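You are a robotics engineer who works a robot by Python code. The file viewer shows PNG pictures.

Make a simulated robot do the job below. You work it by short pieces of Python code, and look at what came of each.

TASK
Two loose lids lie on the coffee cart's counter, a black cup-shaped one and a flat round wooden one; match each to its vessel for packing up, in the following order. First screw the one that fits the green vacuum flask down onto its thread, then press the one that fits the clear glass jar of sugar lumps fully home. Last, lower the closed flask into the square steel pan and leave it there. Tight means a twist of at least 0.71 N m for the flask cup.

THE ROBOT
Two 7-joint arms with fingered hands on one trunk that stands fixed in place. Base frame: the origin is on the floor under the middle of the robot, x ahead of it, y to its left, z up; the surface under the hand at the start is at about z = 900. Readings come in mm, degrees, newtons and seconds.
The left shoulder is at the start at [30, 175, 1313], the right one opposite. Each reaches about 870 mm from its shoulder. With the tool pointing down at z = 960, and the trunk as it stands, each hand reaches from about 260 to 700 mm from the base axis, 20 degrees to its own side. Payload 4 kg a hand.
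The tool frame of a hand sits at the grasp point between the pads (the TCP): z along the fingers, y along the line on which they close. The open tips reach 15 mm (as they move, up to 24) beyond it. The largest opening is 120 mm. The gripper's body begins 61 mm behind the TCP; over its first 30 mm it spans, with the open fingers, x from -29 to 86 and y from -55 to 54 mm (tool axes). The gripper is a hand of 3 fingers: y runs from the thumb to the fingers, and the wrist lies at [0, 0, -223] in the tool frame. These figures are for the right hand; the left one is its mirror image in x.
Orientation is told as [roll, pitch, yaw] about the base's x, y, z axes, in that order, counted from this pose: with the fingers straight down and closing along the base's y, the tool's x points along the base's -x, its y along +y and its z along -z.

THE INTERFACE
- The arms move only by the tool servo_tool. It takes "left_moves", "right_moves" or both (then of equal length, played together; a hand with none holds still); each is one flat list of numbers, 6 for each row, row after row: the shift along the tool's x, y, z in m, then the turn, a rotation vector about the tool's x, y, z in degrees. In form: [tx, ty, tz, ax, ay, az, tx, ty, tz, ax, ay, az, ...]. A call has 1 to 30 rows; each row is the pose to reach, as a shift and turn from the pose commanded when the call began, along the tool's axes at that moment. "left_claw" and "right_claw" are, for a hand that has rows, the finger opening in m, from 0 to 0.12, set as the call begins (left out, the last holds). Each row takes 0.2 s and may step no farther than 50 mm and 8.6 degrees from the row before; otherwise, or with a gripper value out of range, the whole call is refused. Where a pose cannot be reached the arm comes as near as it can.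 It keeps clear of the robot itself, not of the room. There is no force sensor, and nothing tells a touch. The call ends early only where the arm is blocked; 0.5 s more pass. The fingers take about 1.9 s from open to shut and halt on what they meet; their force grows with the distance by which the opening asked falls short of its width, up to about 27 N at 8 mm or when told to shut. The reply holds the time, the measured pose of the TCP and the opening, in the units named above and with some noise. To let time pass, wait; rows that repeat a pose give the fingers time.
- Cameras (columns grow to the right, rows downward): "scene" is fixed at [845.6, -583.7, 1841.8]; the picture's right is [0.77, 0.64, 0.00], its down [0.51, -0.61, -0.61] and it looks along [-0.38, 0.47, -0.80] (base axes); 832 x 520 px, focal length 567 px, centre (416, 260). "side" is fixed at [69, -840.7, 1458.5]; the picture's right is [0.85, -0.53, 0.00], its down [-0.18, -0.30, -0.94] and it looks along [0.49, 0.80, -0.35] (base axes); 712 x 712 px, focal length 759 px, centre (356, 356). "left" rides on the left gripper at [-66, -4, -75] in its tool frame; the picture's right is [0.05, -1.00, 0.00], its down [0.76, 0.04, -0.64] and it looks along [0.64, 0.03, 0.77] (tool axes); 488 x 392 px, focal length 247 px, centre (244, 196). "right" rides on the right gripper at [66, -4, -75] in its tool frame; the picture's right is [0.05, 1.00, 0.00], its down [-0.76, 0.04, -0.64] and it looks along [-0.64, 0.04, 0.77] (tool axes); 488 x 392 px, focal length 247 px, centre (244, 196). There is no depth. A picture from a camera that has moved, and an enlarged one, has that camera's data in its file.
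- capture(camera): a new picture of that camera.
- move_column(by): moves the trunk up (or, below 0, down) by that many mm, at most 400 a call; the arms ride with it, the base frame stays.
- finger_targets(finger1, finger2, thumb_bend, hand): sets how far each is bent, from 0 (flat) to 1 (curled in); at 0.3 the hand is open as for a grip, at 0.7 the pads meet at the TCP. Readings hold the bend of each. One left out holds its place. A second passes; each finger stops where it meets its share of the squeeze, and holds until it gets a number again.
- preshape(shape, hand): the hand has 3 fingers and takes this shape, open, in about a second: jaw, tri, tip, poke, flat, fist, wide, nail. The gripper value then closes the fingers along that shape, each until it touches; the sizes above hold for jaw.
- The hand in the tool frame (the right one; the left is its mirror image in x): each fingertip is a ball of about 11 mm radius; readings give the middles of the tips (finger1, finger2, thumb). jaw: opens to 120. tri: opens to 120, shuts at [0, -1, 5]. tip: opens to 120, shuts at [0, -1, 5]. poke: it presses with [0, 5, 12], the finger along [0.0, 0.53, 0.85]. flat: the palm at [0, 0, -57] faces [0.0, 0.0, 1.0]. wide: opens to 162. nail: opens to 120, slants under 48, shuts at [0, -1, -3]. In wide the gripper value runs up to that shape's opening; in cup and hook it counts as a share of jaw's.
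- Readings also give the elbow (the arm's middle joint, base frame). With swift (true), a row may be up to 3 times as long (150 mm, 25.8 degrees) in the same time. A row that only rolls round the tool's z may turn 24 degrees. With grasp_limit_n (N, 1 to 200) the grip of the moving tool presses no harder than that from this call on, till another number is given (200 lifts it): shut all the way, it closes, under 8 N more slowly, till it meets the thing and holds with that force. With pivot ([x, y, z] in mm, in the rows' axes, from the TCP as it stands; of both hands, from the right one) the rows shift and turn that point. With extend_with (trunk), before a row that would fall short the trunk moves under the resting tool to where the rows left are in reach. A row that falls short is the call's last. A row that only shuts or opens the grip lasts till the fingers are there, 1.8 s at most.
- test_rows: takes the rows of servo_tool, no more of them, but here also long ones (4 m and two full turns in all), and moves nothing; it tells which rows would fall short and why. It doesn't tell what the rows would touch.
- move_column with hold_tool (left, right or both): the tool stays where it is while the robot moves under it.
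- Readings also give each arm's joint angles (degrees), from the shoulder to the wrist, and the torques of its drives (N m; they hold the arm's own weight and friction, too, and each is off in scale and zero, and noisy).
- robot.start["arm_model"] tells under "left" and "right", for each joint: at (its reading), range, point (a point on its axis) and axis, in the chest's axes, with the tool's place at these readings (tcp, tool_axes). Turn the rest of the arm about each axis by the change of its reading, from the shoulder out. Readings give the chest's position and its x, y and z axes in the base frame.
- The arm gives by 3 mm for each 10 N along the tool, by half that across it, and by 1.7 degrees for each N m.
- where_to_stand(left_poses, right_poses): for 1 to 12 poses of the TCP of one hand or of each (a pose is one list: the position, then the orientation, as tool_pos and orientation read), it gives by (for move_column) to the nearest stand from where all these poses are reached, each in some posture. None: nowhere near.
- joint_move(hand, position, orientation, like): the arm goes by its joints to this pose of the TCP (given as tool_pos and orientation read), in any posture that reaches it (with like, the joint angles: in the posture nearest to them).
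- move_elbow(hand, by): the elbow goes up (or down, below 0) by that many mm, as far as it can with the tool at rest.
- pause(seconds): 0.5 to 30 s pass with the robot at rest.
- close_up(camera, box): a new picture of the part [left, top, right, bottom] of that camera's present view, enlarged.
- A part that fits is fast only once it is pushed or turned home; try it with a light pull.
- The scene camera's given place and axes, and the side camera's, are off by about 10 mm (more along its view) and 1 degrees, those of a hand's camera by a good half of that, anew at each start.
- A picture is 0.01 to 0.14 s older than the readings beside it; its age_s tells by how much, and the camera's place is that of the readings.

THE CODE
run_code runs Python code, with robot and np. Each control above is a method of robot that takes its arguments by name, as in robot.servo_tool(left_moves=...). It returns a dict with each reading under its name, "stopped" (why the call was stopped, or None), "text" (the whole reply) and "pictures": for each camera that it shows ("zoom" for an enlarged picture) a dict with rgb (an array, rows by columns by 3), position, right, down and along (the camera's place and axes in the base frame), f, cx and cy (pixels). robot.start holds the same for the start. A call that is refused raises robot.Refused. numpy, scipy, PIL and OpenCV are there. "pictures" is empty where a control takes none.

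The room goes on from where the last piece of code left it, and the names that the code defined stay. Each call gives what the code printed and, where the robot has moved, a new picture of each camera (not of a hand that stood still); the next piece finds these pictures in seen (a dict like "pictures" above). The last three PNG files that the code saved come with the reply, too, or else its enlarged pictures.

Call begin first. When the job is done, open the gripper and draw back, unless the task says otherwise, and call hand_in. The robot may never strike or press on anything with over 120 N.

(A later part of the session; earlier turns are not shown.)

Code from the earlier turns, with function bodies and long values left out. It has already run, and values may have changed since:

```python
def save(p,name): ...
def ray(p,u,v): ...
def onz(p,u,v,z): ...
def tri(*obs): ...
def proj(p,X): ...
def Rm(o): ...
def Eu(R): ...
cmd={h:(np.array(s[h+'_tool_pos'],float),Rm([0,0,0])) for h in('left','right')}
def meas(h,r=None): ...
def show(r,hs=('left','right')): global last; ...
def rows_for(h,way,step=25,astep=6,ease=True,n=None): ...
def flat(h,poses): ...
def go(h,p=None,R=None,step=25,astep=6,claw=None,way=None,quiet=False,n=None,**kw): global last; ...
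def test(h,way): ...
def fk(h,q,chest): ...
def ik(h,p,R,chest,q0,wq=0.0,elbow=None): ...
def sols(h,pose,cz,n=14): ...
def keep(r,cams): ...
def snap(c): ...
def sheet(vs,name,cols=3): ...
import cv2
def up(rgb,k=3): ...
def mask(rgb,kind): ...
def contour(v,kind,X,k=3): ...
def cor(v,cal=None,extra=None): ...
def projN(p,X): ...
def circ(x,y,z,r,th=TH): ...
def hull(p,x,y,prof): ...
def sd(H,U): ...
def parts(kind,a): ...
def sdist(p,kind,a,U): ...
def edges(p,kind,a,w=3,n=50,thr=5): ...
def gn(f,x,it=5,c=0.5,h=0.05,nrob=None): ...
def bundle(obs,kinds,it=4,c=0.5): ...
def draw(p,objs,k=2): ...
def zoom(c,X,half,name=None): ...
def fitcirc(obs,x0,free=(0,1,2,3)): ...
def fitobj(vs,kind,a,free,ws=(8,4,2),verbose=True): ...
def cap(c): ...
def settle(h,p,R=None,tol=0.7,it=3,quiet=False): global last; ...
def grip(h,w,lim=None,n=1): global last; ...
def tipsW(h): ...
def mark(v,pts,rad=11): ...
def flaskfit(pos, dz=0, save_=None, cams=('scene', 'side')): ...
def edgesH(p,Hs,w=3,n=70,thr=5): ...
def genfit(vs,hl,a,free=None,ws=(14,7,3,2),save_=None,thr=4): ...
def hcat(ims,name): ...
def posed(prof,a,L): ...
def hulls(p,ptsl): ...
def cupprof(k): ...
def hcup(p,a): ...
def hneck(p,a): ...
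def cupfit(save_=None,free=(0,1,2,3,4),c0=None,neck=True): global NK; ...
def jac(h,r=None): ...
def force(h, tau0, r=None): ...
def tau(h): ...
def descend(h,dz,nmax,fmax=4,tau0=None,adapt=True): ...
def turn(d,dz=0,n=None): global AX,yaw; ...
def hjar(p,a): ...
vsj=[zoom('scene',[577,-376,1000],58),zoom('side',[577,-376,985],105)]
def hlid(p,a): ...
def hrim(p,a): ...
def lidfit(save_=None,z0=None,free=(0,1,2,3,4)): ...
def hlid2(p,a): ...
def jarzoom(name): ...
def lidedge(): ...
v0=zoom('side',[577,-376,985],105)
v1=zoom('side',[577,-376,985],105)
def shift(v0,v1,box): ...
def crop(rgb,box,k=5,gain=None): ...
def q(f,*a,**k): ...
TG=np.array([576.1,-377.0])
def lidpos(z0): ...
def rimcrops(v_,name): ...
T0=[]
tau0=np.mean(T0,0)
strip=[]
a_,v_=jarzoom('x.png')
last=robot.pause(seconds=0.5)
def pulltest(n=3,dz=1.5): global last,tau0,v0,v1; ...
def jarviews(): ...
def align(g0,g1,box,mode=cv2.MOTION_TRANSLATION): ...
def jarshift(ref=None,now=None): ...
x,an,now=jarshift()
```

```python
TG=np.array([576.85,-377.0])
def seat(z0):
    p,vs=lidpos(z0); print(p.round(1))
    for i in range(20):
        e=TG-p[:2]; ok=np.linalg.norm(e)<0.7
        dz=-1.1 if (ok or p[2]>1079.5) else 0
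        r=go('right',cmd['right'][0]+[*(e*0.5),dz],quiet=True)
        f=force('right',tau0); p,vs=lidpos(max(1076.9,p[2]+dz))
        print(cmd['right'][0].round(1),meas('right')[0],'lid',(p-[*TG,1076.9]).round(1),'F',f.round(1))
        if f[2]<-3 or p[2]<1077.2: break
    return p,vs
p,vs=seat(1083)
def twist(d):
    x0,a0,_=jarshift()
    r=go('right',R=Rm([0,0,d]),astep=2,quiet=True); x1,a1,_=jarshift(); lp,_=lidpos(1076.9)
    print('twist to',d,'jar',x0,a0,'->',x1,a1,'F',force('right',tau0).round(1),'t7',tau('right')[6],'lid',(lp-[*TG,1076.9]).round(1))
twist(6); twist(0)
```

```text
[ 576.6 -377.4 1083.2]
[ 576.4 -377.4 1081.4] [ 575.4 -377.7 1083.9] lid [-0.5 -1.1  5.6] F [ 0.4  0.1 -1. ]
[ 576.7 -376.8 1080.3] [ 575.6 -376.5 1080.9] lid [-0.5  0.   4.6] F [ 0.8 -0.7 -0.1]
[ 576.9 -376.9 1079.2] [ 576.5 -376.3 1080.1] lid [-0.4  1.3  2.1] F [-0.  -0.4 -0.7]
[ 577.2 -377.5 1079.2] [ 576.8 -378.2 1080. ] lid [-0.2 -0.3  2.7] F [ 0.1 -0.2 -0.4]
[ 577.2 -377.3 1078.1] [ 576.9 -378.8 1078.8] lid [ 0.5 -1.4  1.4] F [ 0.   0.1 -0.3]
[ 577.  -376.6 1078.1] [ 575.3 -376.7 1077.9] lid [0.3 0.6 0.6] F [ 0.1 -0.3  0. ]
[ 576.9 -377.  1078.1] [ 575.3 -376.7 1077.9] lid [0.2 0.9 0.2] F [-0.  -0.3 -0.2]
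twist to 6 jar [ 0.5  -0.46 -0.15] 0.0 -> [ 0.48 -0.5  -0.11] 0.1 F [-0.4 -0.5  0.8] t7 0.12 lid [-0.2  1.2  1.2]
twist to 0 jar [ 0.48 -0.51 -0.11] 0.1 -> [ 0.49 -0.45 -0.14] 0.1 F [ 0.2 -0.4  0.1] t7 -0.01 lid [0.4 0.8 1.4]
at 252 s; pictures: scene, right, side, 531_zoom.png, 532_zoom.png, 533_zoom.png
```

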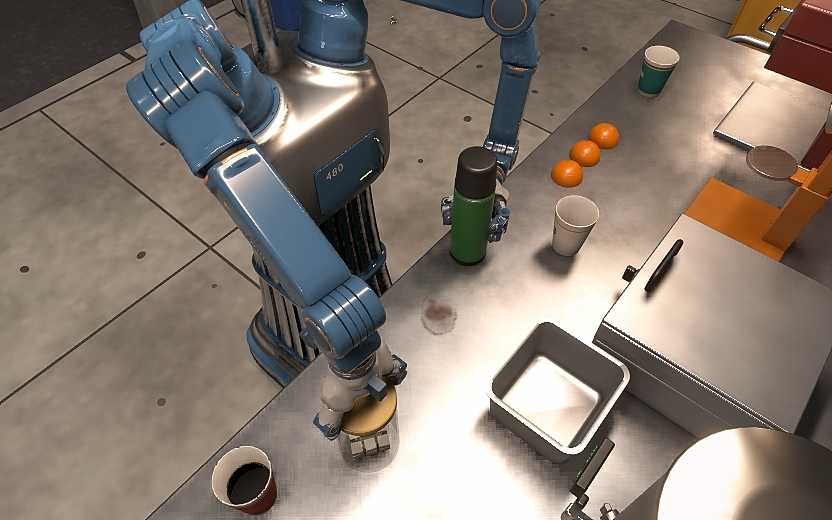

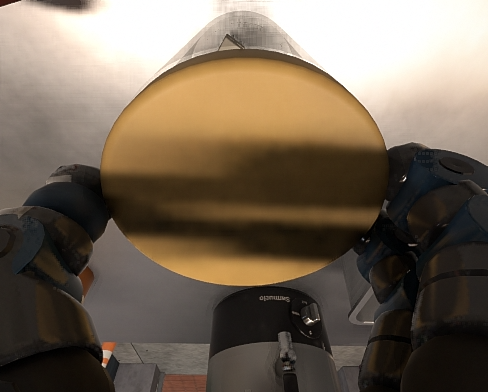

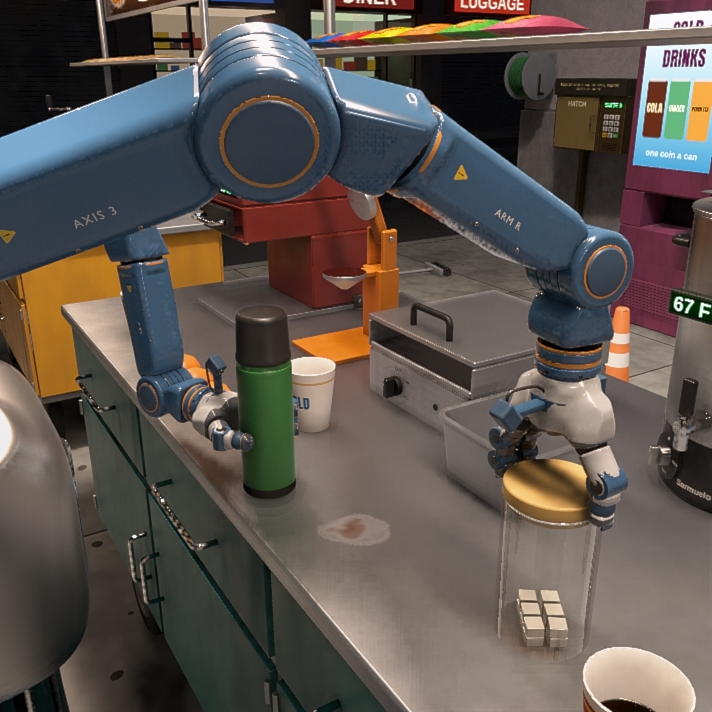

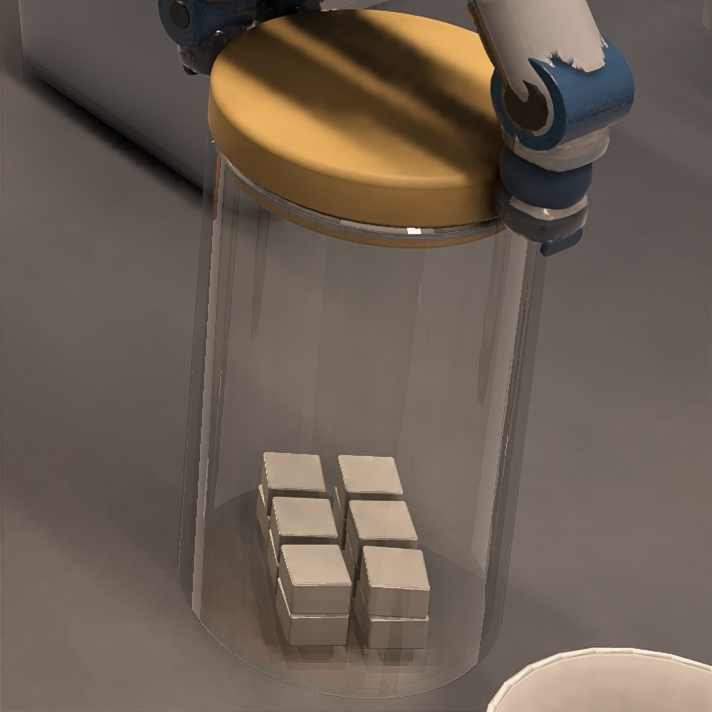

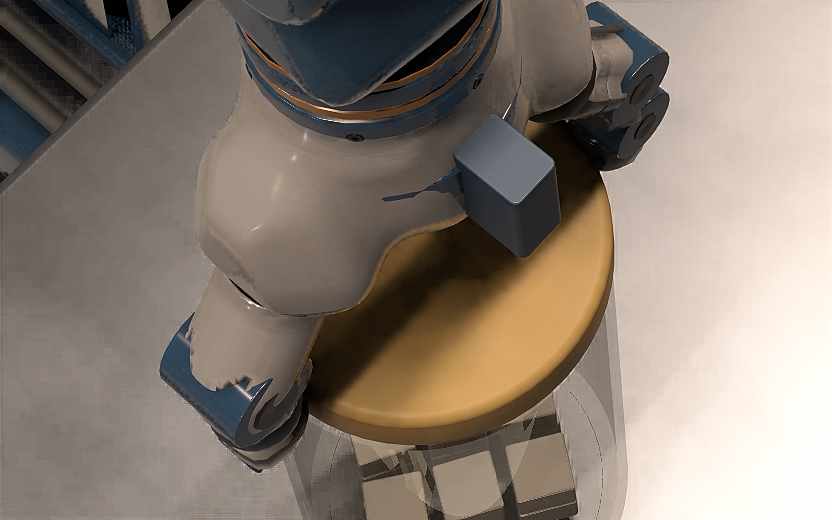

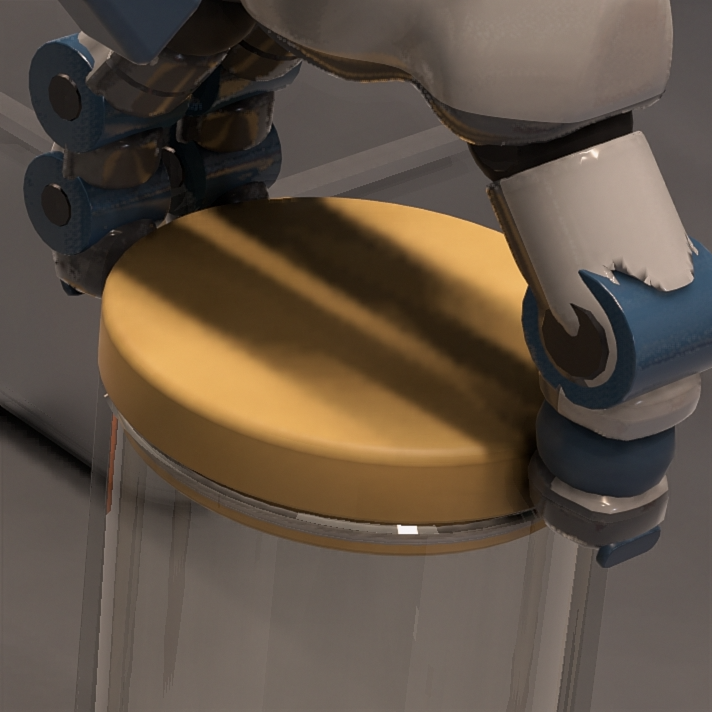

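```python
grip('right',0,200,n=2)
def seat2():
    p,vs=lidpos(1078)
    for i in range(24):
        e=TG-p[:2]; d=np.linalg.norm(e); f=force('right',tau0); down=p[2]<1077.3 and f[2]<-2
        if down and d<0.6: break
        dz=2.2 if down else (-1.2 if d<0.9 or p[2]>1078.5 else -0.3)
        r=go('right',cmd['right'][0]+[*(e*0.45),dz],quiet=True)
        p,vs=lidpos(max(1076.9,p[2]+dz))
        print(cmd['right'][0].round(1),meas('right')[0],'lid',(p-[*TG,1076.9]).round(1),'F',force('right',tau0).round(1))
    return p,vs
p,vs=seat2(); zc0=cmd['right'][0][2]
for i in range(6):
    r=go('right',cmd['right'][0]-[0,0,2],quiet=True); f=force('right',tau0); p,vs=lidpos(1076.9)
    print(cmd['right'][0].round(1),meas('right')[0],'lid',(p-[*TG,1076.9]).round(1),'F',f.round(1),r['right_width'])
    if f[2]<-20: break
zm=meas('right')[0][2]
r=go('right',[*cmd['right'][0][:2],zm-1.5],step=3,quiet=True); print(force('right',tau0).round(1))
twist(6); twist(0)
hcat([v['rgb'] for v in vs],'a.png')
```

```text
grip right w 92.3 bend [0.39, 0.39, 0.4] tips [[15.1, 57.6, 4.8], [-15.2, 57.2, 5.0], [-0.3, -57.2, 3.8]] None
[ 576.7 -377.5 1077.8] [ 575.9 -376.7 1079.5] lid [0.3 0.9 1.5] F [-0.3 -0.4 -0.3]
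[ 576.6 -377.9 1077.5] [ 575.9 -377.2 1079.3] lid [-0.3  0.1  1.6] F [-0.  -0.1 -1.2]
[ 576.7 -378.  1076.3] [ 575.7 -376.5 1076.8] lid [-0.1 -0.2  0.3] F [ 0.3 -0.7 -0.9]
[ 576.7 -377.9 1075.1] [ 575.7 -376.4 1076.7] lid [-0.1  0.   0.1] F [-0.5  1.2 -4. ]
[ 576.7 -377.9 1073.1] [ 575.6 -376.2 1076.5] lid [-0.1  0.2  0.1] F [-0.1  1.3 -6.4] 92.3
[ 576.7 -377.9 1071.1] [ 575.6 -376.4 1076.4] lid [-0.1  0.1 -0. ] F [  0.5   0.  -10.4] 92.1
[ 576.7 -377.9 1069.1] [ 575.6 -376.5 1076.3] lid [-0.1  0.1  0.1] F [  0.9  -0.1 -12.7] 92.0
[ 576.7 -377.9 1067.1] [ 574.8 -376.  1077.3] lid [-0.   0.1  0.1] F [  1.9  -0.7 -16.8] 92.0
[ 576.7 -377.9 1065.1] [ 574.9 -376.  1077.1] lid [-0.   0.2 -0. ] F [  0.9  -0.1 -19. ] 91.5
[ 576.7 -377.9 1063.1] [ 575.  -376.  1076.8] lid [-0.   0.1  0. ] F [  2.9  -0.1 -24.1] 90.8
[-1.7 -0.6 -2. ]
twist to 6 jar [ 0.51 -0.39 -0.11] 0.1 -> [ 1.45  1.71 -1.53] -4.5 F [-0.7 -0.7 -0.5] t7 0.03 lid [-0.6  0.6  0.5]
twist to 0 jar [ 1.45  1.7  -1.53] -4.5 -> [ 0.77 -0.5  -0.88] 4.4 F [ 0.8 -0.3 -3.5] t7 0.26 lid [-0.8  0.2  0.4]
at 260 s; pictures: scene, right, left, side, a.png
```

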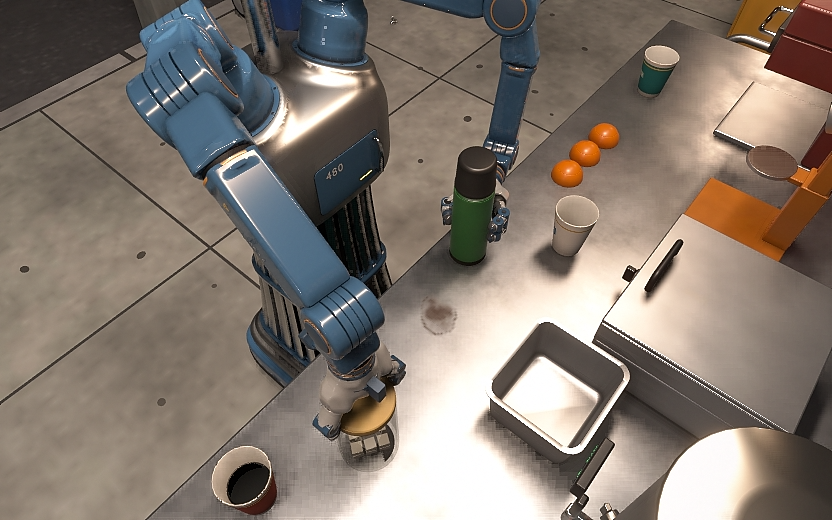

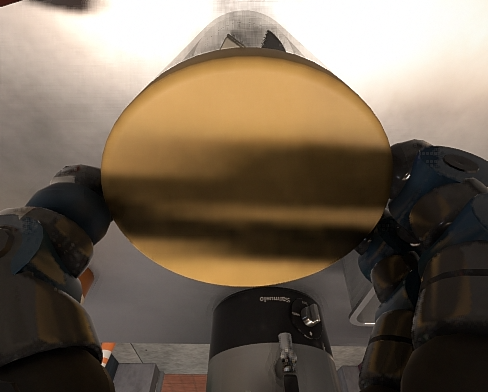

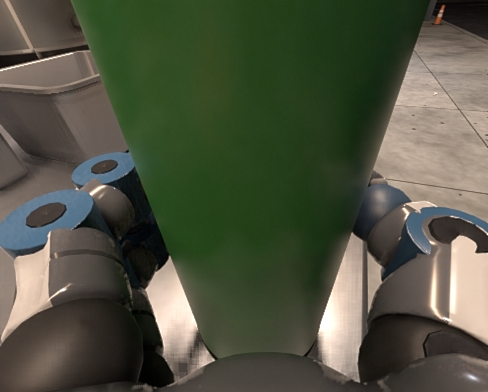

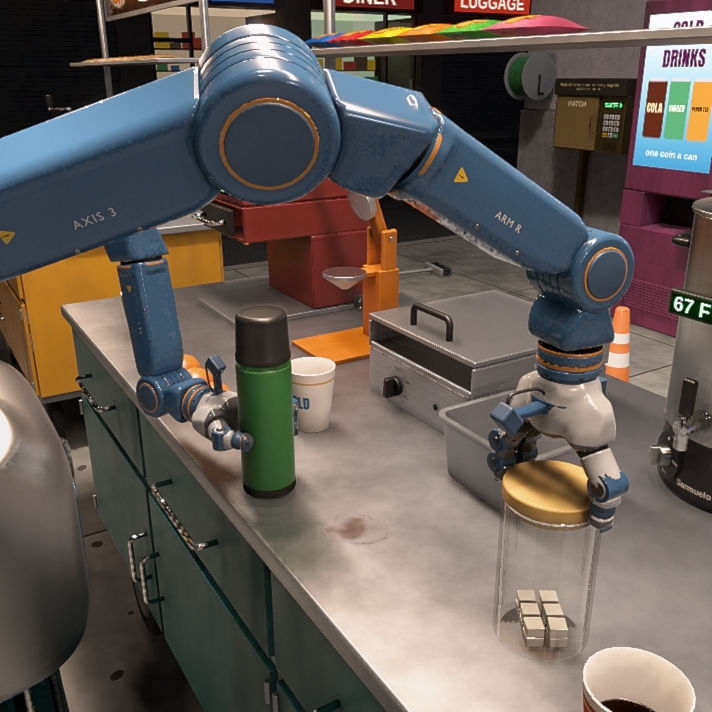

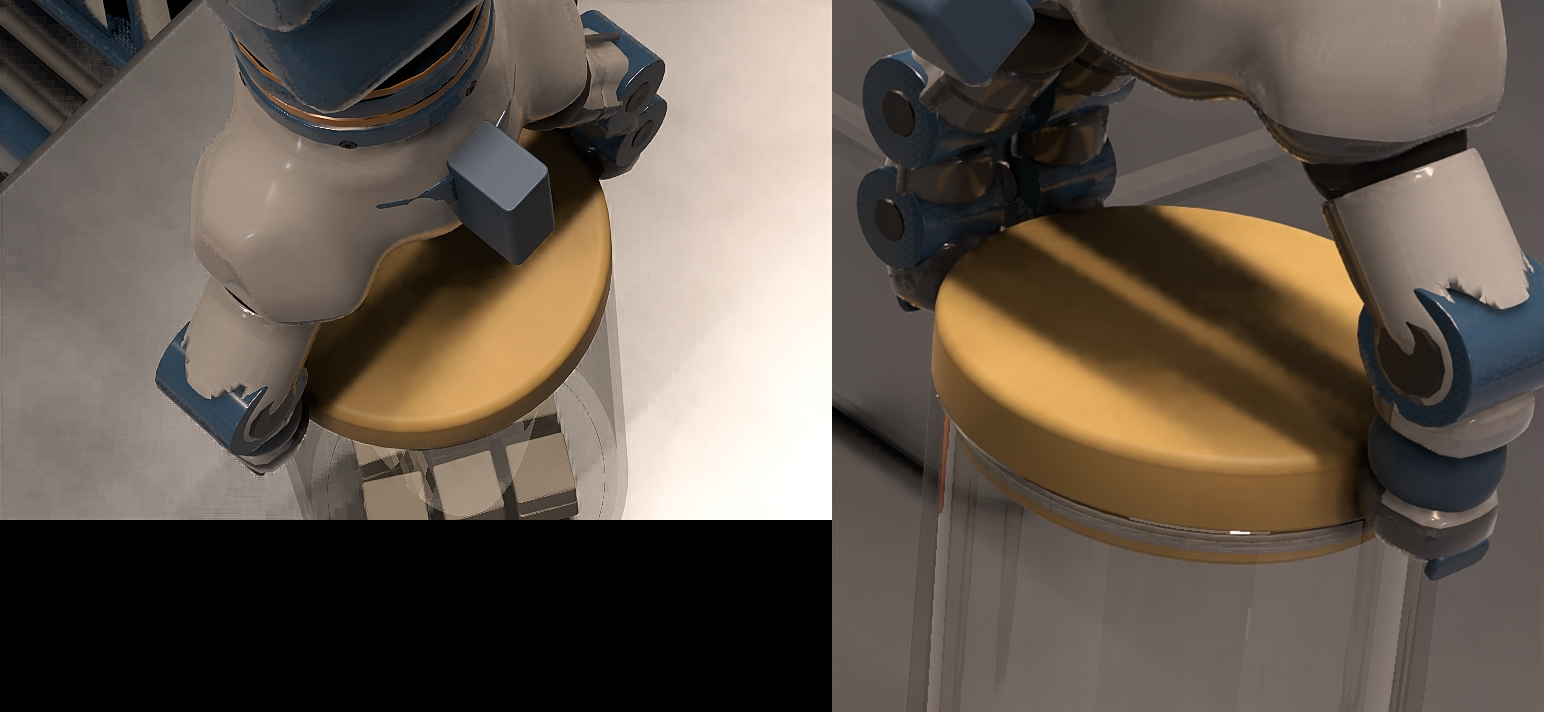

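```python
r=go('right',cmd['right'][0]+[0,0,0.8],quiet=True)
grip('right',118); last=robot.pause(seconds=0.5)
r=go('right',[576.5,-377.6,1079.5],quiet=True)
ref=jarviews(); print('jar vs start',jarshift(None,ref)[:2]); lp,_=lidpos(1076.9); print('lid',(lp-[*TG,1076.9]).round(1))
T0=[]
for i in range(2): last=robot.pause(seconds=0.5); T0.append(tau('right'))
tau0=np.mean(T0,0); show(last,('right',))
grip('right',104); grip('right',0,5,n=2)
def state(tag):
    x,an,now=jarshift(ref); lp,vs=lidpos(1076.9)
    print(tag,'jar',x,an,'F',force('right',tau0).round(1),'t7',tau('right')[6],'lid',(lp-[*TG,1076.9]).round(1)); return now,vs
n0,vs=state('gripped')
r=go('right',R=Rm([0,0,6]),astep=2,quiet=True); n1,_=state('+6')
r=go('right',R=Rm([0,0,0]),astep=2,quiet=True); n2,_=state('0')
hcat([n[0]['rgb'][300:520,280:620] for n in(ref,n0,n1,n2)],'a.png'); hcat([n[1]['rgb'][400:712,160:540] for n in(ref,n0,n1,n2)],'b.png'); hcat([v['rgb'] for v in vs],'c.png')
```

```text
grip right w 117.1 bend [0.31, 0.3, 0.31] tips [[15.1, 70.1, 4.5], [-15.0, 69.8, 3.8], [0.0, -71.0, 3.2]] None
jar vs start (array([ 0.13, -0.09, -0.27]), -1.1)
lid [-0.7  0.2  0.5]
t 263.9 stopped None chest z 1313.2
  right [ 575.7 -376.3 1079.3] [0.3, 0.0, 0.0] w 117.6 err [-0.8  1.3 -0.2] [ 0.3 -0.   0. ]
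    q [21.8, 53.7, 4.4, 63.7, -26.3, 58.5, -96.4] tau [-5.67, -18.94, 1.66, -5.8, -0.1, -0.14, 0.12] elbow [300.5, -331.1, 1435.1]
grip right w 104.3 bend [0.37, 0.37, 0.35] tips [[15.6, 59.4, 5.8], [-14.8, 59.7, 6.0], [0.0, -59.8, 4.7]] None
grip right w 97.4 bend [0.39, 0.39, 0.36] tips [[15.1, 55.9, 4.8], [-15.0, 56.6, 4.6], [0.8, -60.9, 4.1]] None
gripped jar [ 0.01 -0.11  0.17] -0.1 F [-0.3 -1.1  0.1] t7 0.07 lid [-0.7 -0.9  0.8]
+6 jar [ 1.28 -2.14 -0.7 ] -6.3 F [0.7 0.6 1. ] t7 0.15 lid [-0.2 -2.9  1.2]
0 jar [ 0.86 -1.57 -0.21] -0.7 F [-0.   0.5  1.9] t7 0.19 lid [-0.  -1.6  0.6]
at 269 s; pictures: scene, right, left, side, a.png, b.png, c.png
```

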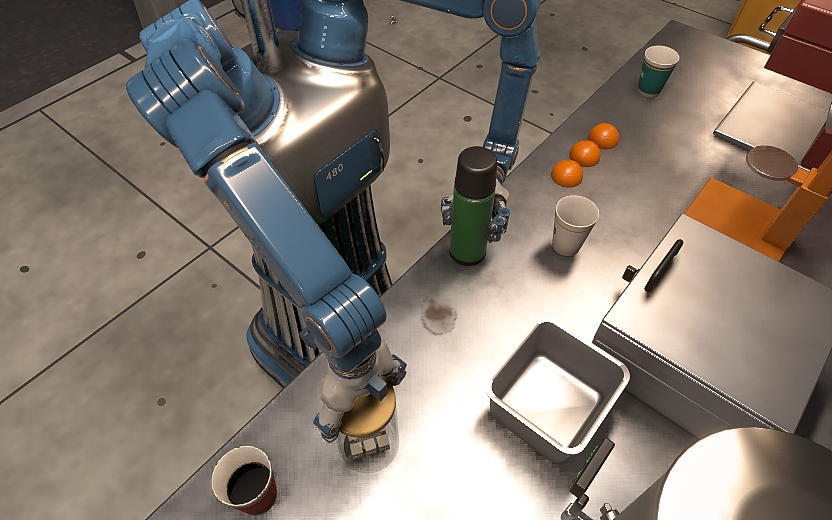

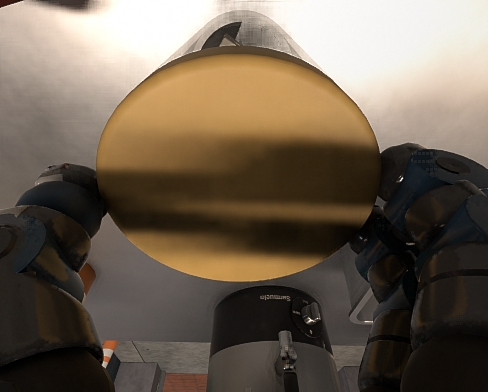

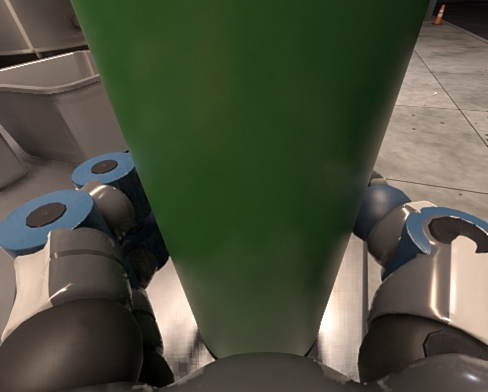

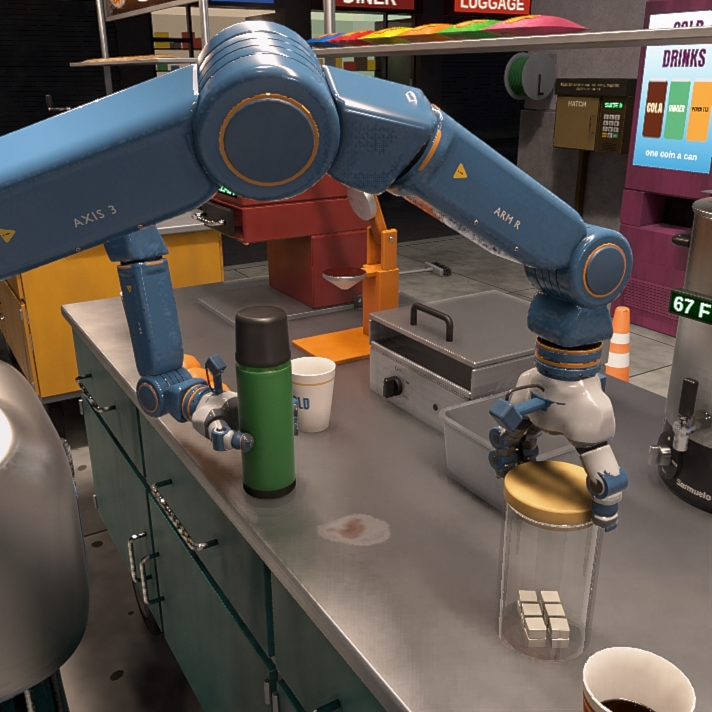

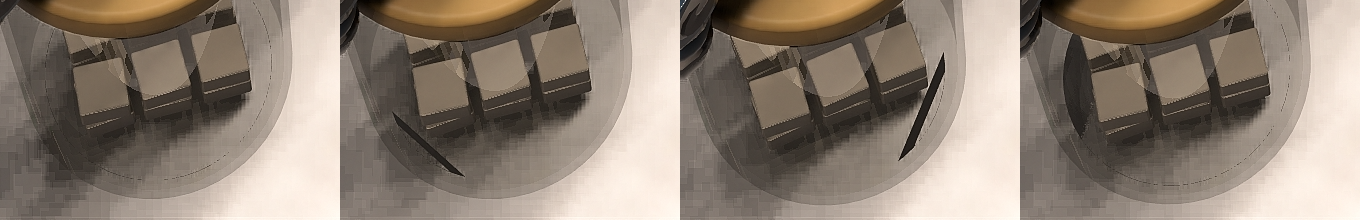

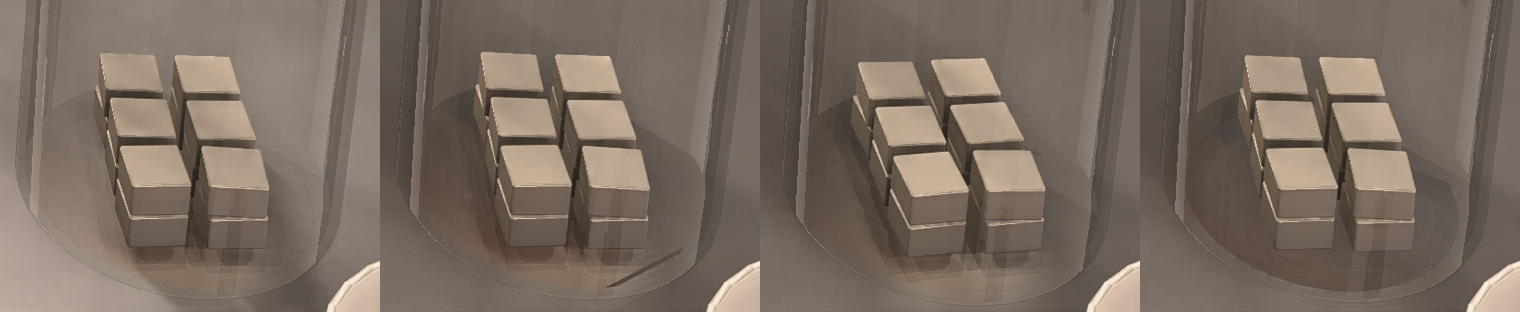

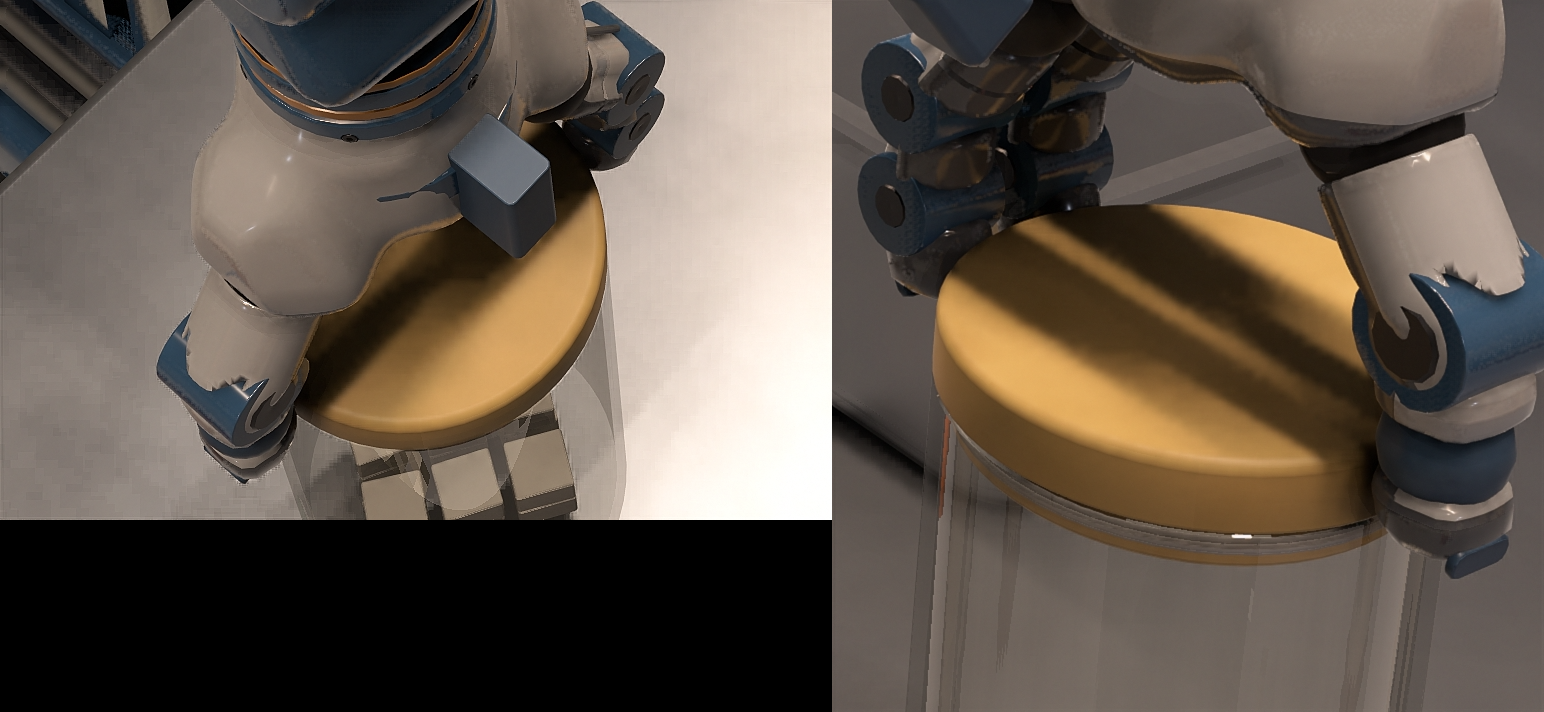

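```python
grip('right',0,12,n=2); z_=cmd['right'][0][2]
for i in range(4):
    r=go('right',cmd['right'][0]+[0,0,1.3],quiet=True); n3,vs=state(f'up {i}')
v1=n3[1]
r=go('right',[*cmd['right'][0][:2],z_-1.2],step=1.5,quiet=True); n4,_=state('down')
hcat([ref[1]['rgb'],n3[1]['rgb']],'a.png')
```

```text
grip right w 94.4 bend [0.41, 0.41, 0.37] tips [[15.4, 54.4, 5.5], [-15.3, 55.1, 5.7], [0.5, -59.3, 4.3]] None
up 0 jar [ 0.63 -1.56 -0.09] -0.1 F [ 0.1  0.1 -0.4] t7 -0.02 lid [-0.5 -1.5  3.6]
up 1 jar [ 0.63 -1.55 -0.1 ] -0.1 F [-0.4  0.5  0.7] t7 0.01 lid [-0.9 -1.7  3.9]
up 2 jar [ 0.61 -1.56 -0.09] -0.0 F [ 0.2 -0.1 -0.1] t7 0.1 lid [-0.9 -1.5  1.4]
up 3 jar [ 0.63 -1.56 -0.11] -0.1 F [-0.4  0.4  1. ] t7 0.07 lid [-1.8 -0.5  1.4]
down jar [ 0.62 -1.56 -0.09] -0.1 F [-0.3  0.1 -0.4] t7 0.11 lid [-0.8 -2.5  0.6]
at 274 s; pictures: scene, right, side, a.png
```

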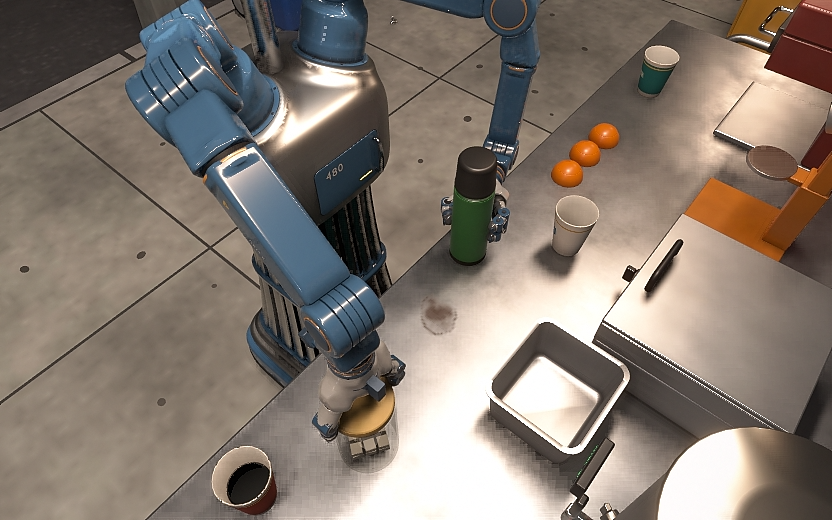

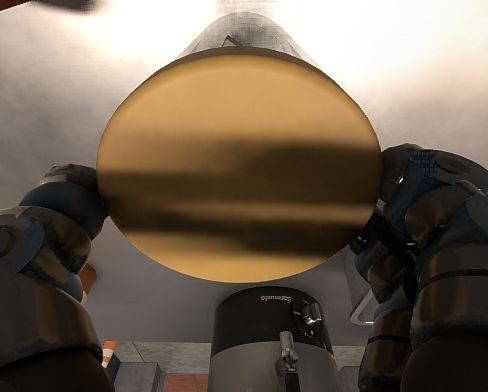

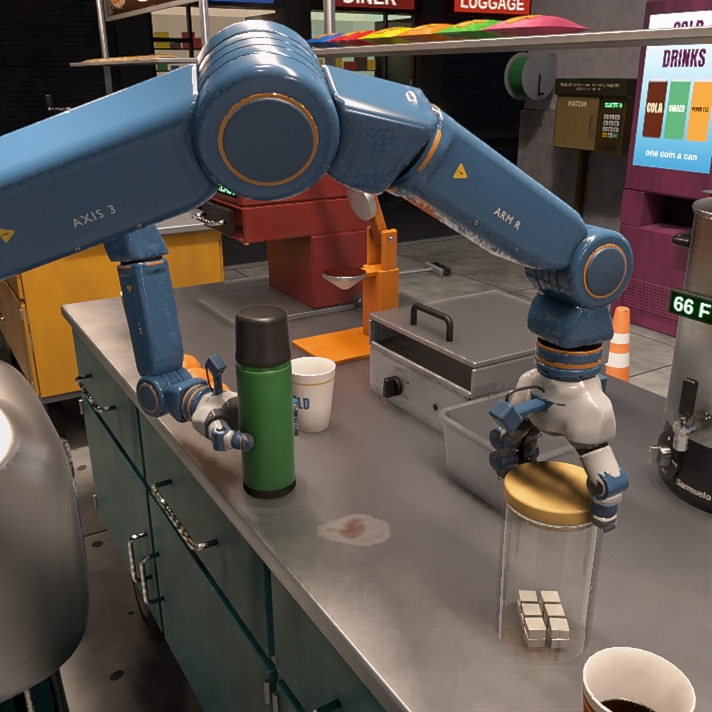

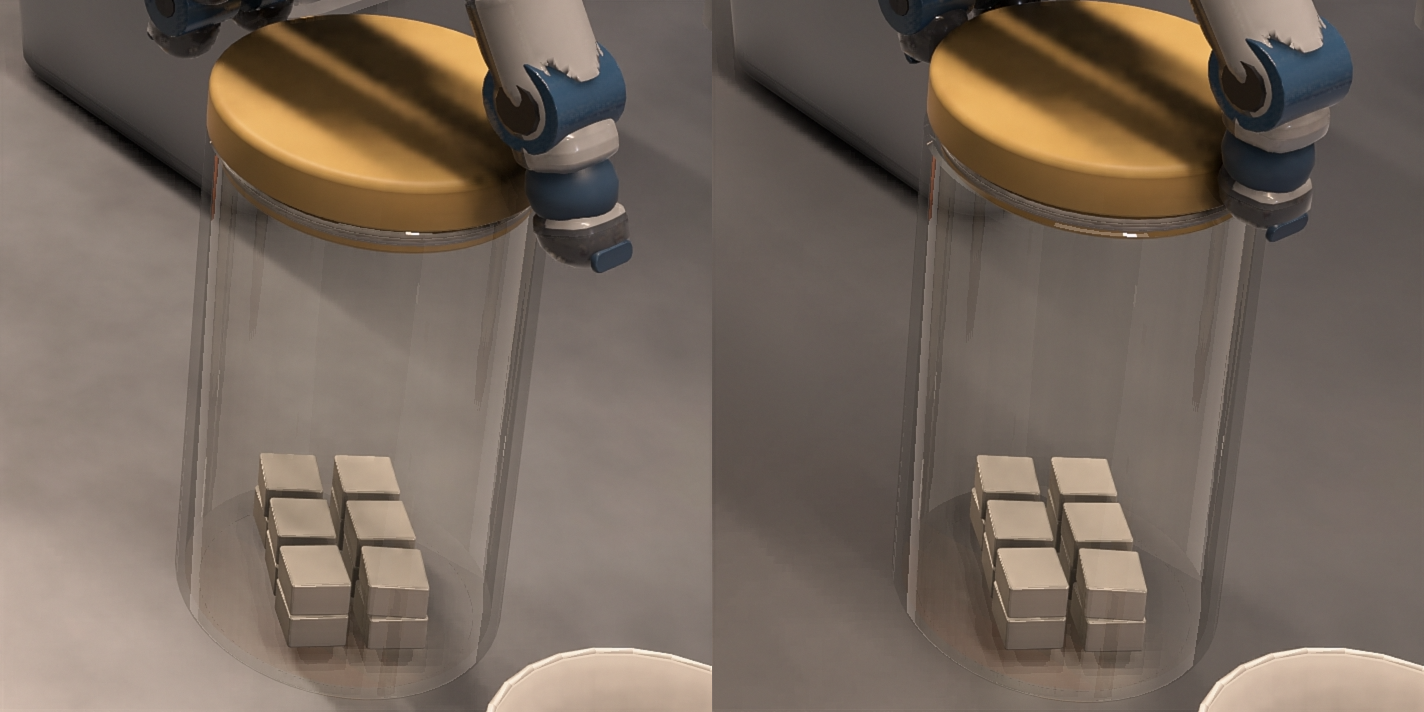

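```python
def jarnow():
    x,an,now=jarshift(); return x,an
x,an=jarnow(); print(x,an)
TG=np.array([576.37,-376.53])+np.array([0.75,-1.65])
def seat3(fl=-0.8):
    p,vs=lidpos(1077.5)
    for i in range(24):
        e=TG-p[:2]; d=np.linalg.norm(e); f=force('right',tau0); down=p[2]<1077.4 and f[2]<fl
        if down and d<0.7: break
        dz=1.5 if down else (-0.7 if d<0.9 or p[2]>1078.5 else 0.0)
        r=go('right',cmd['right'][0]+[*(e*0.45),dz],quiet=True)
        p,vs=lidpos(max(1076.9,p[2]+dz))
        print(cmd['right'][0].round(1),meas('right')[0],'lid',(p-[*TG,1076.9]).round(1),'F',force('right',tau0).round(1))
    return p,vs
p,vs=seat3()
ref=jarviews()
r=go('right',R=Rm([0,0,5]),astep=2,quiet=True); n1,_=state('unpressed +5')
r=go('right',R=Rm([0,0,0]),astep=2,quiet=True); n2,_=state('unpressed 0')
hcat([n[0]['rgb'][300:520,280:620] for n in(ref,n1,n2)],'a.png')
```

```text
[ 0.71 -1.6  -0.38] -1.2
[ 577.  -377.  1078.3] [ 576.9 -375.6 1078.3] lid [-0.7 -0.2 -0.1] F [0.4 0.1 0.1]
[ 577.3 -376.9 1077.6] [ 576.9 -375.6 1078.2] lid [-0.6 -0.1 -0.2] F [-0.5 -0.   0.1]
[ 577.6 -376.8 1076.9] [ 576.6 -376.5 1077.9] lid [-0.6 -0.3  0.1] F [-0.  0. -1.]
unpressed +5 jar [-0.01 -0.02  0.  ] 0.0 F [-1.1 -0.1 -0.5] t7 0.07 lid [ 1.  -1.1 -0. ]
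unpressed 0 jar [ 0.02  0.01 -0.02] -0.0 F [-0.2  0.9 -0.9] t7 0.22 lid [ 0.8 -0.  -0.2]
at 277 s; pictures: scene, left, side, a.png
```

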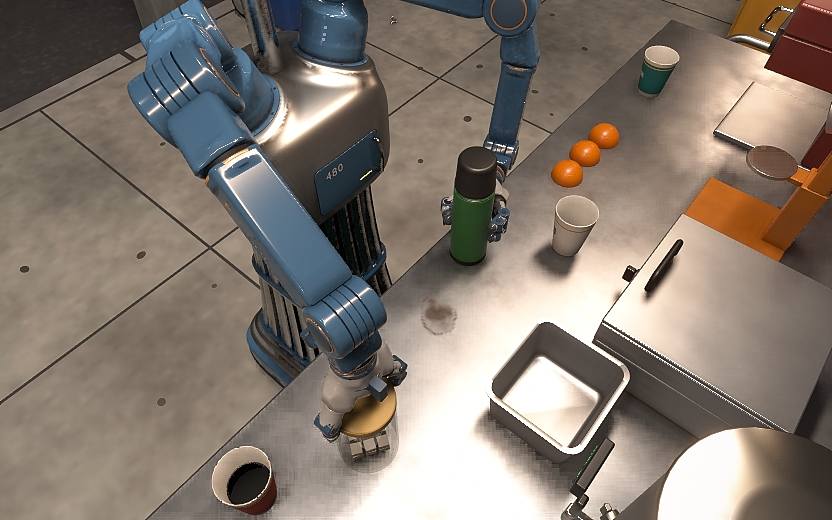

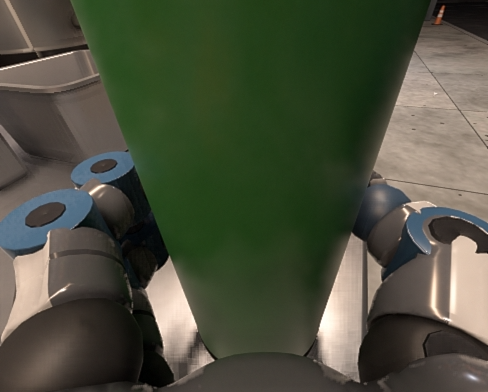

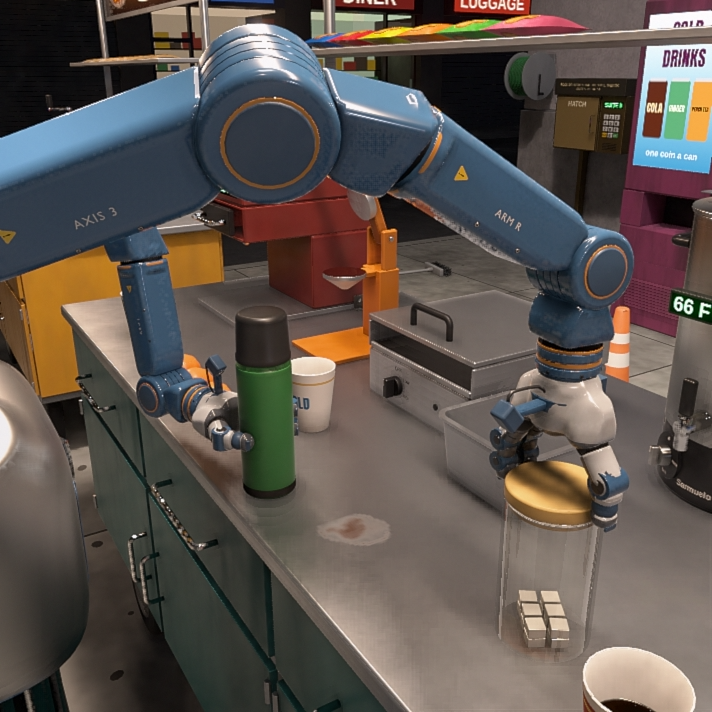

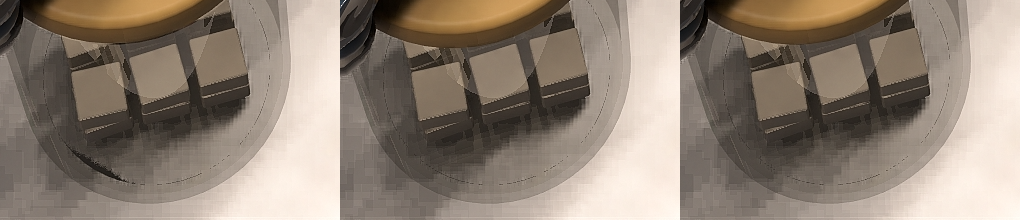

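```python
p,vs=seat3(fl=-0.8)
grip('right',0,200,n=2)
for i in range(7):
    r=go('right',cmd['right'][0]-[0,0,2],quiet=True); f=force('right',tau0); p,vs=lidpos(1076.9)
    print(cmd['right'][0].round(1),meas('right')[0],'lid',(p-[*TG,1076.9]).round(1),'F',f.round(1),r['right_width'])
    if f[2]<-21: break
zm=meas('right')[0][2]
r=go('right',[*cmd['right'][0][:2],zm-3],step=3,quiet=True); print(force('right',tau0).round(1))
grip('right',120); last=robot.pause(seconds=0.5)
r=go('right',[*TG,1130],step=10)
def press(F=45):
    global last,tau0
    grip('right',0,200); last=robot.pause(seconds=0.5)
    r=go('right',[*(TG+[-0.5,-0.5]),1103],step=8,quiet=True)
    T0=[]
    for i in range(2): last=robot.pause(seconds=0.5); T0.append(tau('right'))
    tau0=np.mean(T0,0)
    for i in range(12):
        r=go('right',cmd['right'][0]-[0,0,3.5],quiet=True); f=force('right',tau0); p=meas('right')[0]
        print(round(cmd['right'][0][2],1),p,'F',f.round(1),r['stopped'])
        if r['stopped'] or f[2]<-F or p[2]-cmd['right'][0][2]>28: break
    last=robot.pause(seconds=0.5)
    r=go('right',[*cmd['right'][0][:2],1099],step=5,quiet=True)
    r=go('right',[*TG,1135],step=15,quiet=True)
a0,v_=jarzoom('x.png')
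press(42)
a_,v_=jarzoom('x.png'); rimcrops(v_,'b.png'); print(a_[:3]-[*TG,1076.9], jarnow())
```

```text
[ 577.2 -376.8 1078.4] [ 576.  -376.5 1079.2] lid [-0.5  1.   0.9] F [-0.3  0.4  0.9]
[ 577.4 -377.3 1078.4] [ 575.7 -376.4 1079.7] lid [-0.9  0.1  0.7] F [-0.6  0.1  0.7]
[ 577.8 -377.3 1077.7] [ 575.9 -375.8 1078.8] lid [-0.5 -0.3  0.6] F [-0.4 -0.1  0.7]
[ 578.  -377.1 1077. ] [ 576.2 -375.9 1078.4] lid [-0.5 -0.5  0.1] F [-0.1 -0.   0. ]
[ 578.3 -376.9 1076.3] [ 575.3 -376.7 1077.6] lid [ 0.3 -0.3 -0.1] F [-0.8  1.2 -2.8]
grip right w 92.2 bend [0.41, 0.41, 0.38] tips [[14.9, 54.4, 5.2], [-14.6, 53.8, 5.5], [0.1, -58.8, 3.8]] None
[ 578.3 -376.9 1074.3] [ 575.5 -376.8 1077.1] lid [ 0.1  0.3 -0. ] F [ 1.2  1.  -7.5] 92.3
[ 578.3 -376.9 1072.3] [ 577.6 -375.5 1077.3] lid [ 0.5 -0.2 -0.1] F [  2.5   1.6 -10.5] 91.9
[ 578.3 -376.9 1070.3] [ 577.6 -375.6 1077.1] lid [ 0.6 -0.2 -0. ] F [  2.3   0.8 -13.2] 91.4
[ 578.3 -376.9 1068.3] [ 577.8 -375.8 1076.9] lid [ 0.7 -0.3  0. ] F [  2.8   1.2 -16.7] 91.6
[ 578.3 -376.9 1066.3] [ 578.3 -374.7 1077.8] lid [ 0.3  0.5 -0.2] F [  2.3   1.6 -19.6] 90.7
[ 578.3 -376.9 1064.3] [ 578.4 -374.4 1077.5] lid [ 0.3  0.5 -0.2] F [  3.4   2.3 -24.1] 89.6
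[-0.1  1.8 -4.5]
grip right w 119.7 bend [0.3, 0.3, 0.3] tips [[14.6, 69.5, 4.9], [-14.6, 70.2, 4.6], [0.4, -72.4, 3.4]] None
t 287.8 stopped None chest z 1312.8
  right [ 576.3 -379.  1130.4] [0.0, -0.2, 0.2] w 119.6 err [-0.8 -0.8  0.4] [ 0.  -0.2  0.2]
    q [20.6, 49.1, 5.0, 63.1, -25.6, 63.9, -97.0] tau [-5.6, -17.59, 1.91, -6.31, -0.07, -0.03, 0.05] elbow [288.7, -327.1, 1461.2]
fit [ 577.5 -378.1 1077.4   -0.7   -0.6] med 0.69 [27, 62]
grip right w 0.2 bend [0.74, 0.73, 0.7] tips [[15.5, 4.7, 5.2], [-16.5, 4.1, 5.6], [0.6, -4.8, 0.5]] None
1099.5 [ 575.2 -376.7 1099.7] F [ 0.2  0.  -0.1] None
1096.0 [ 576.  -378.5 1098.4] F [-1.1 -0.5 -1. ] None
1092.5 [ 574.7 -376.8 1093.9] F [ 0.3 -0.7 -2.8] None
1089.0 [ 576.1 -380.3 1094.9] F [  2.1   1.8 -11.3] None
1085.5 [ 576.1 -380.  1094.8] F [  2.    2.2 -16. ] None
1082.0 [ 576.5 -380.  1094.7] F [  4.4   1.2 -21.8] None
1078.5 [ 576.5 -379.9 1094.7] F [  5.5   1.4 -27.2] None
1075.0 [ 575.3 -378.5 1095. ] F [  4.3   2.9 -33.9] None
1071.5 [ 575.4 -378.5 1094.9] F [  6.3   3.5 -42.3] None
fit [ 577.6 -378.1 1077.4   -0.7   -0.6] med 0.7 [41, 65]
[0.44681433 0.10078214 0.54301918] (array([ 1.42, -1.25, -0.34]), -0.8)
at 307 s; pictures: scene, right, side, x.png, b.png
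```

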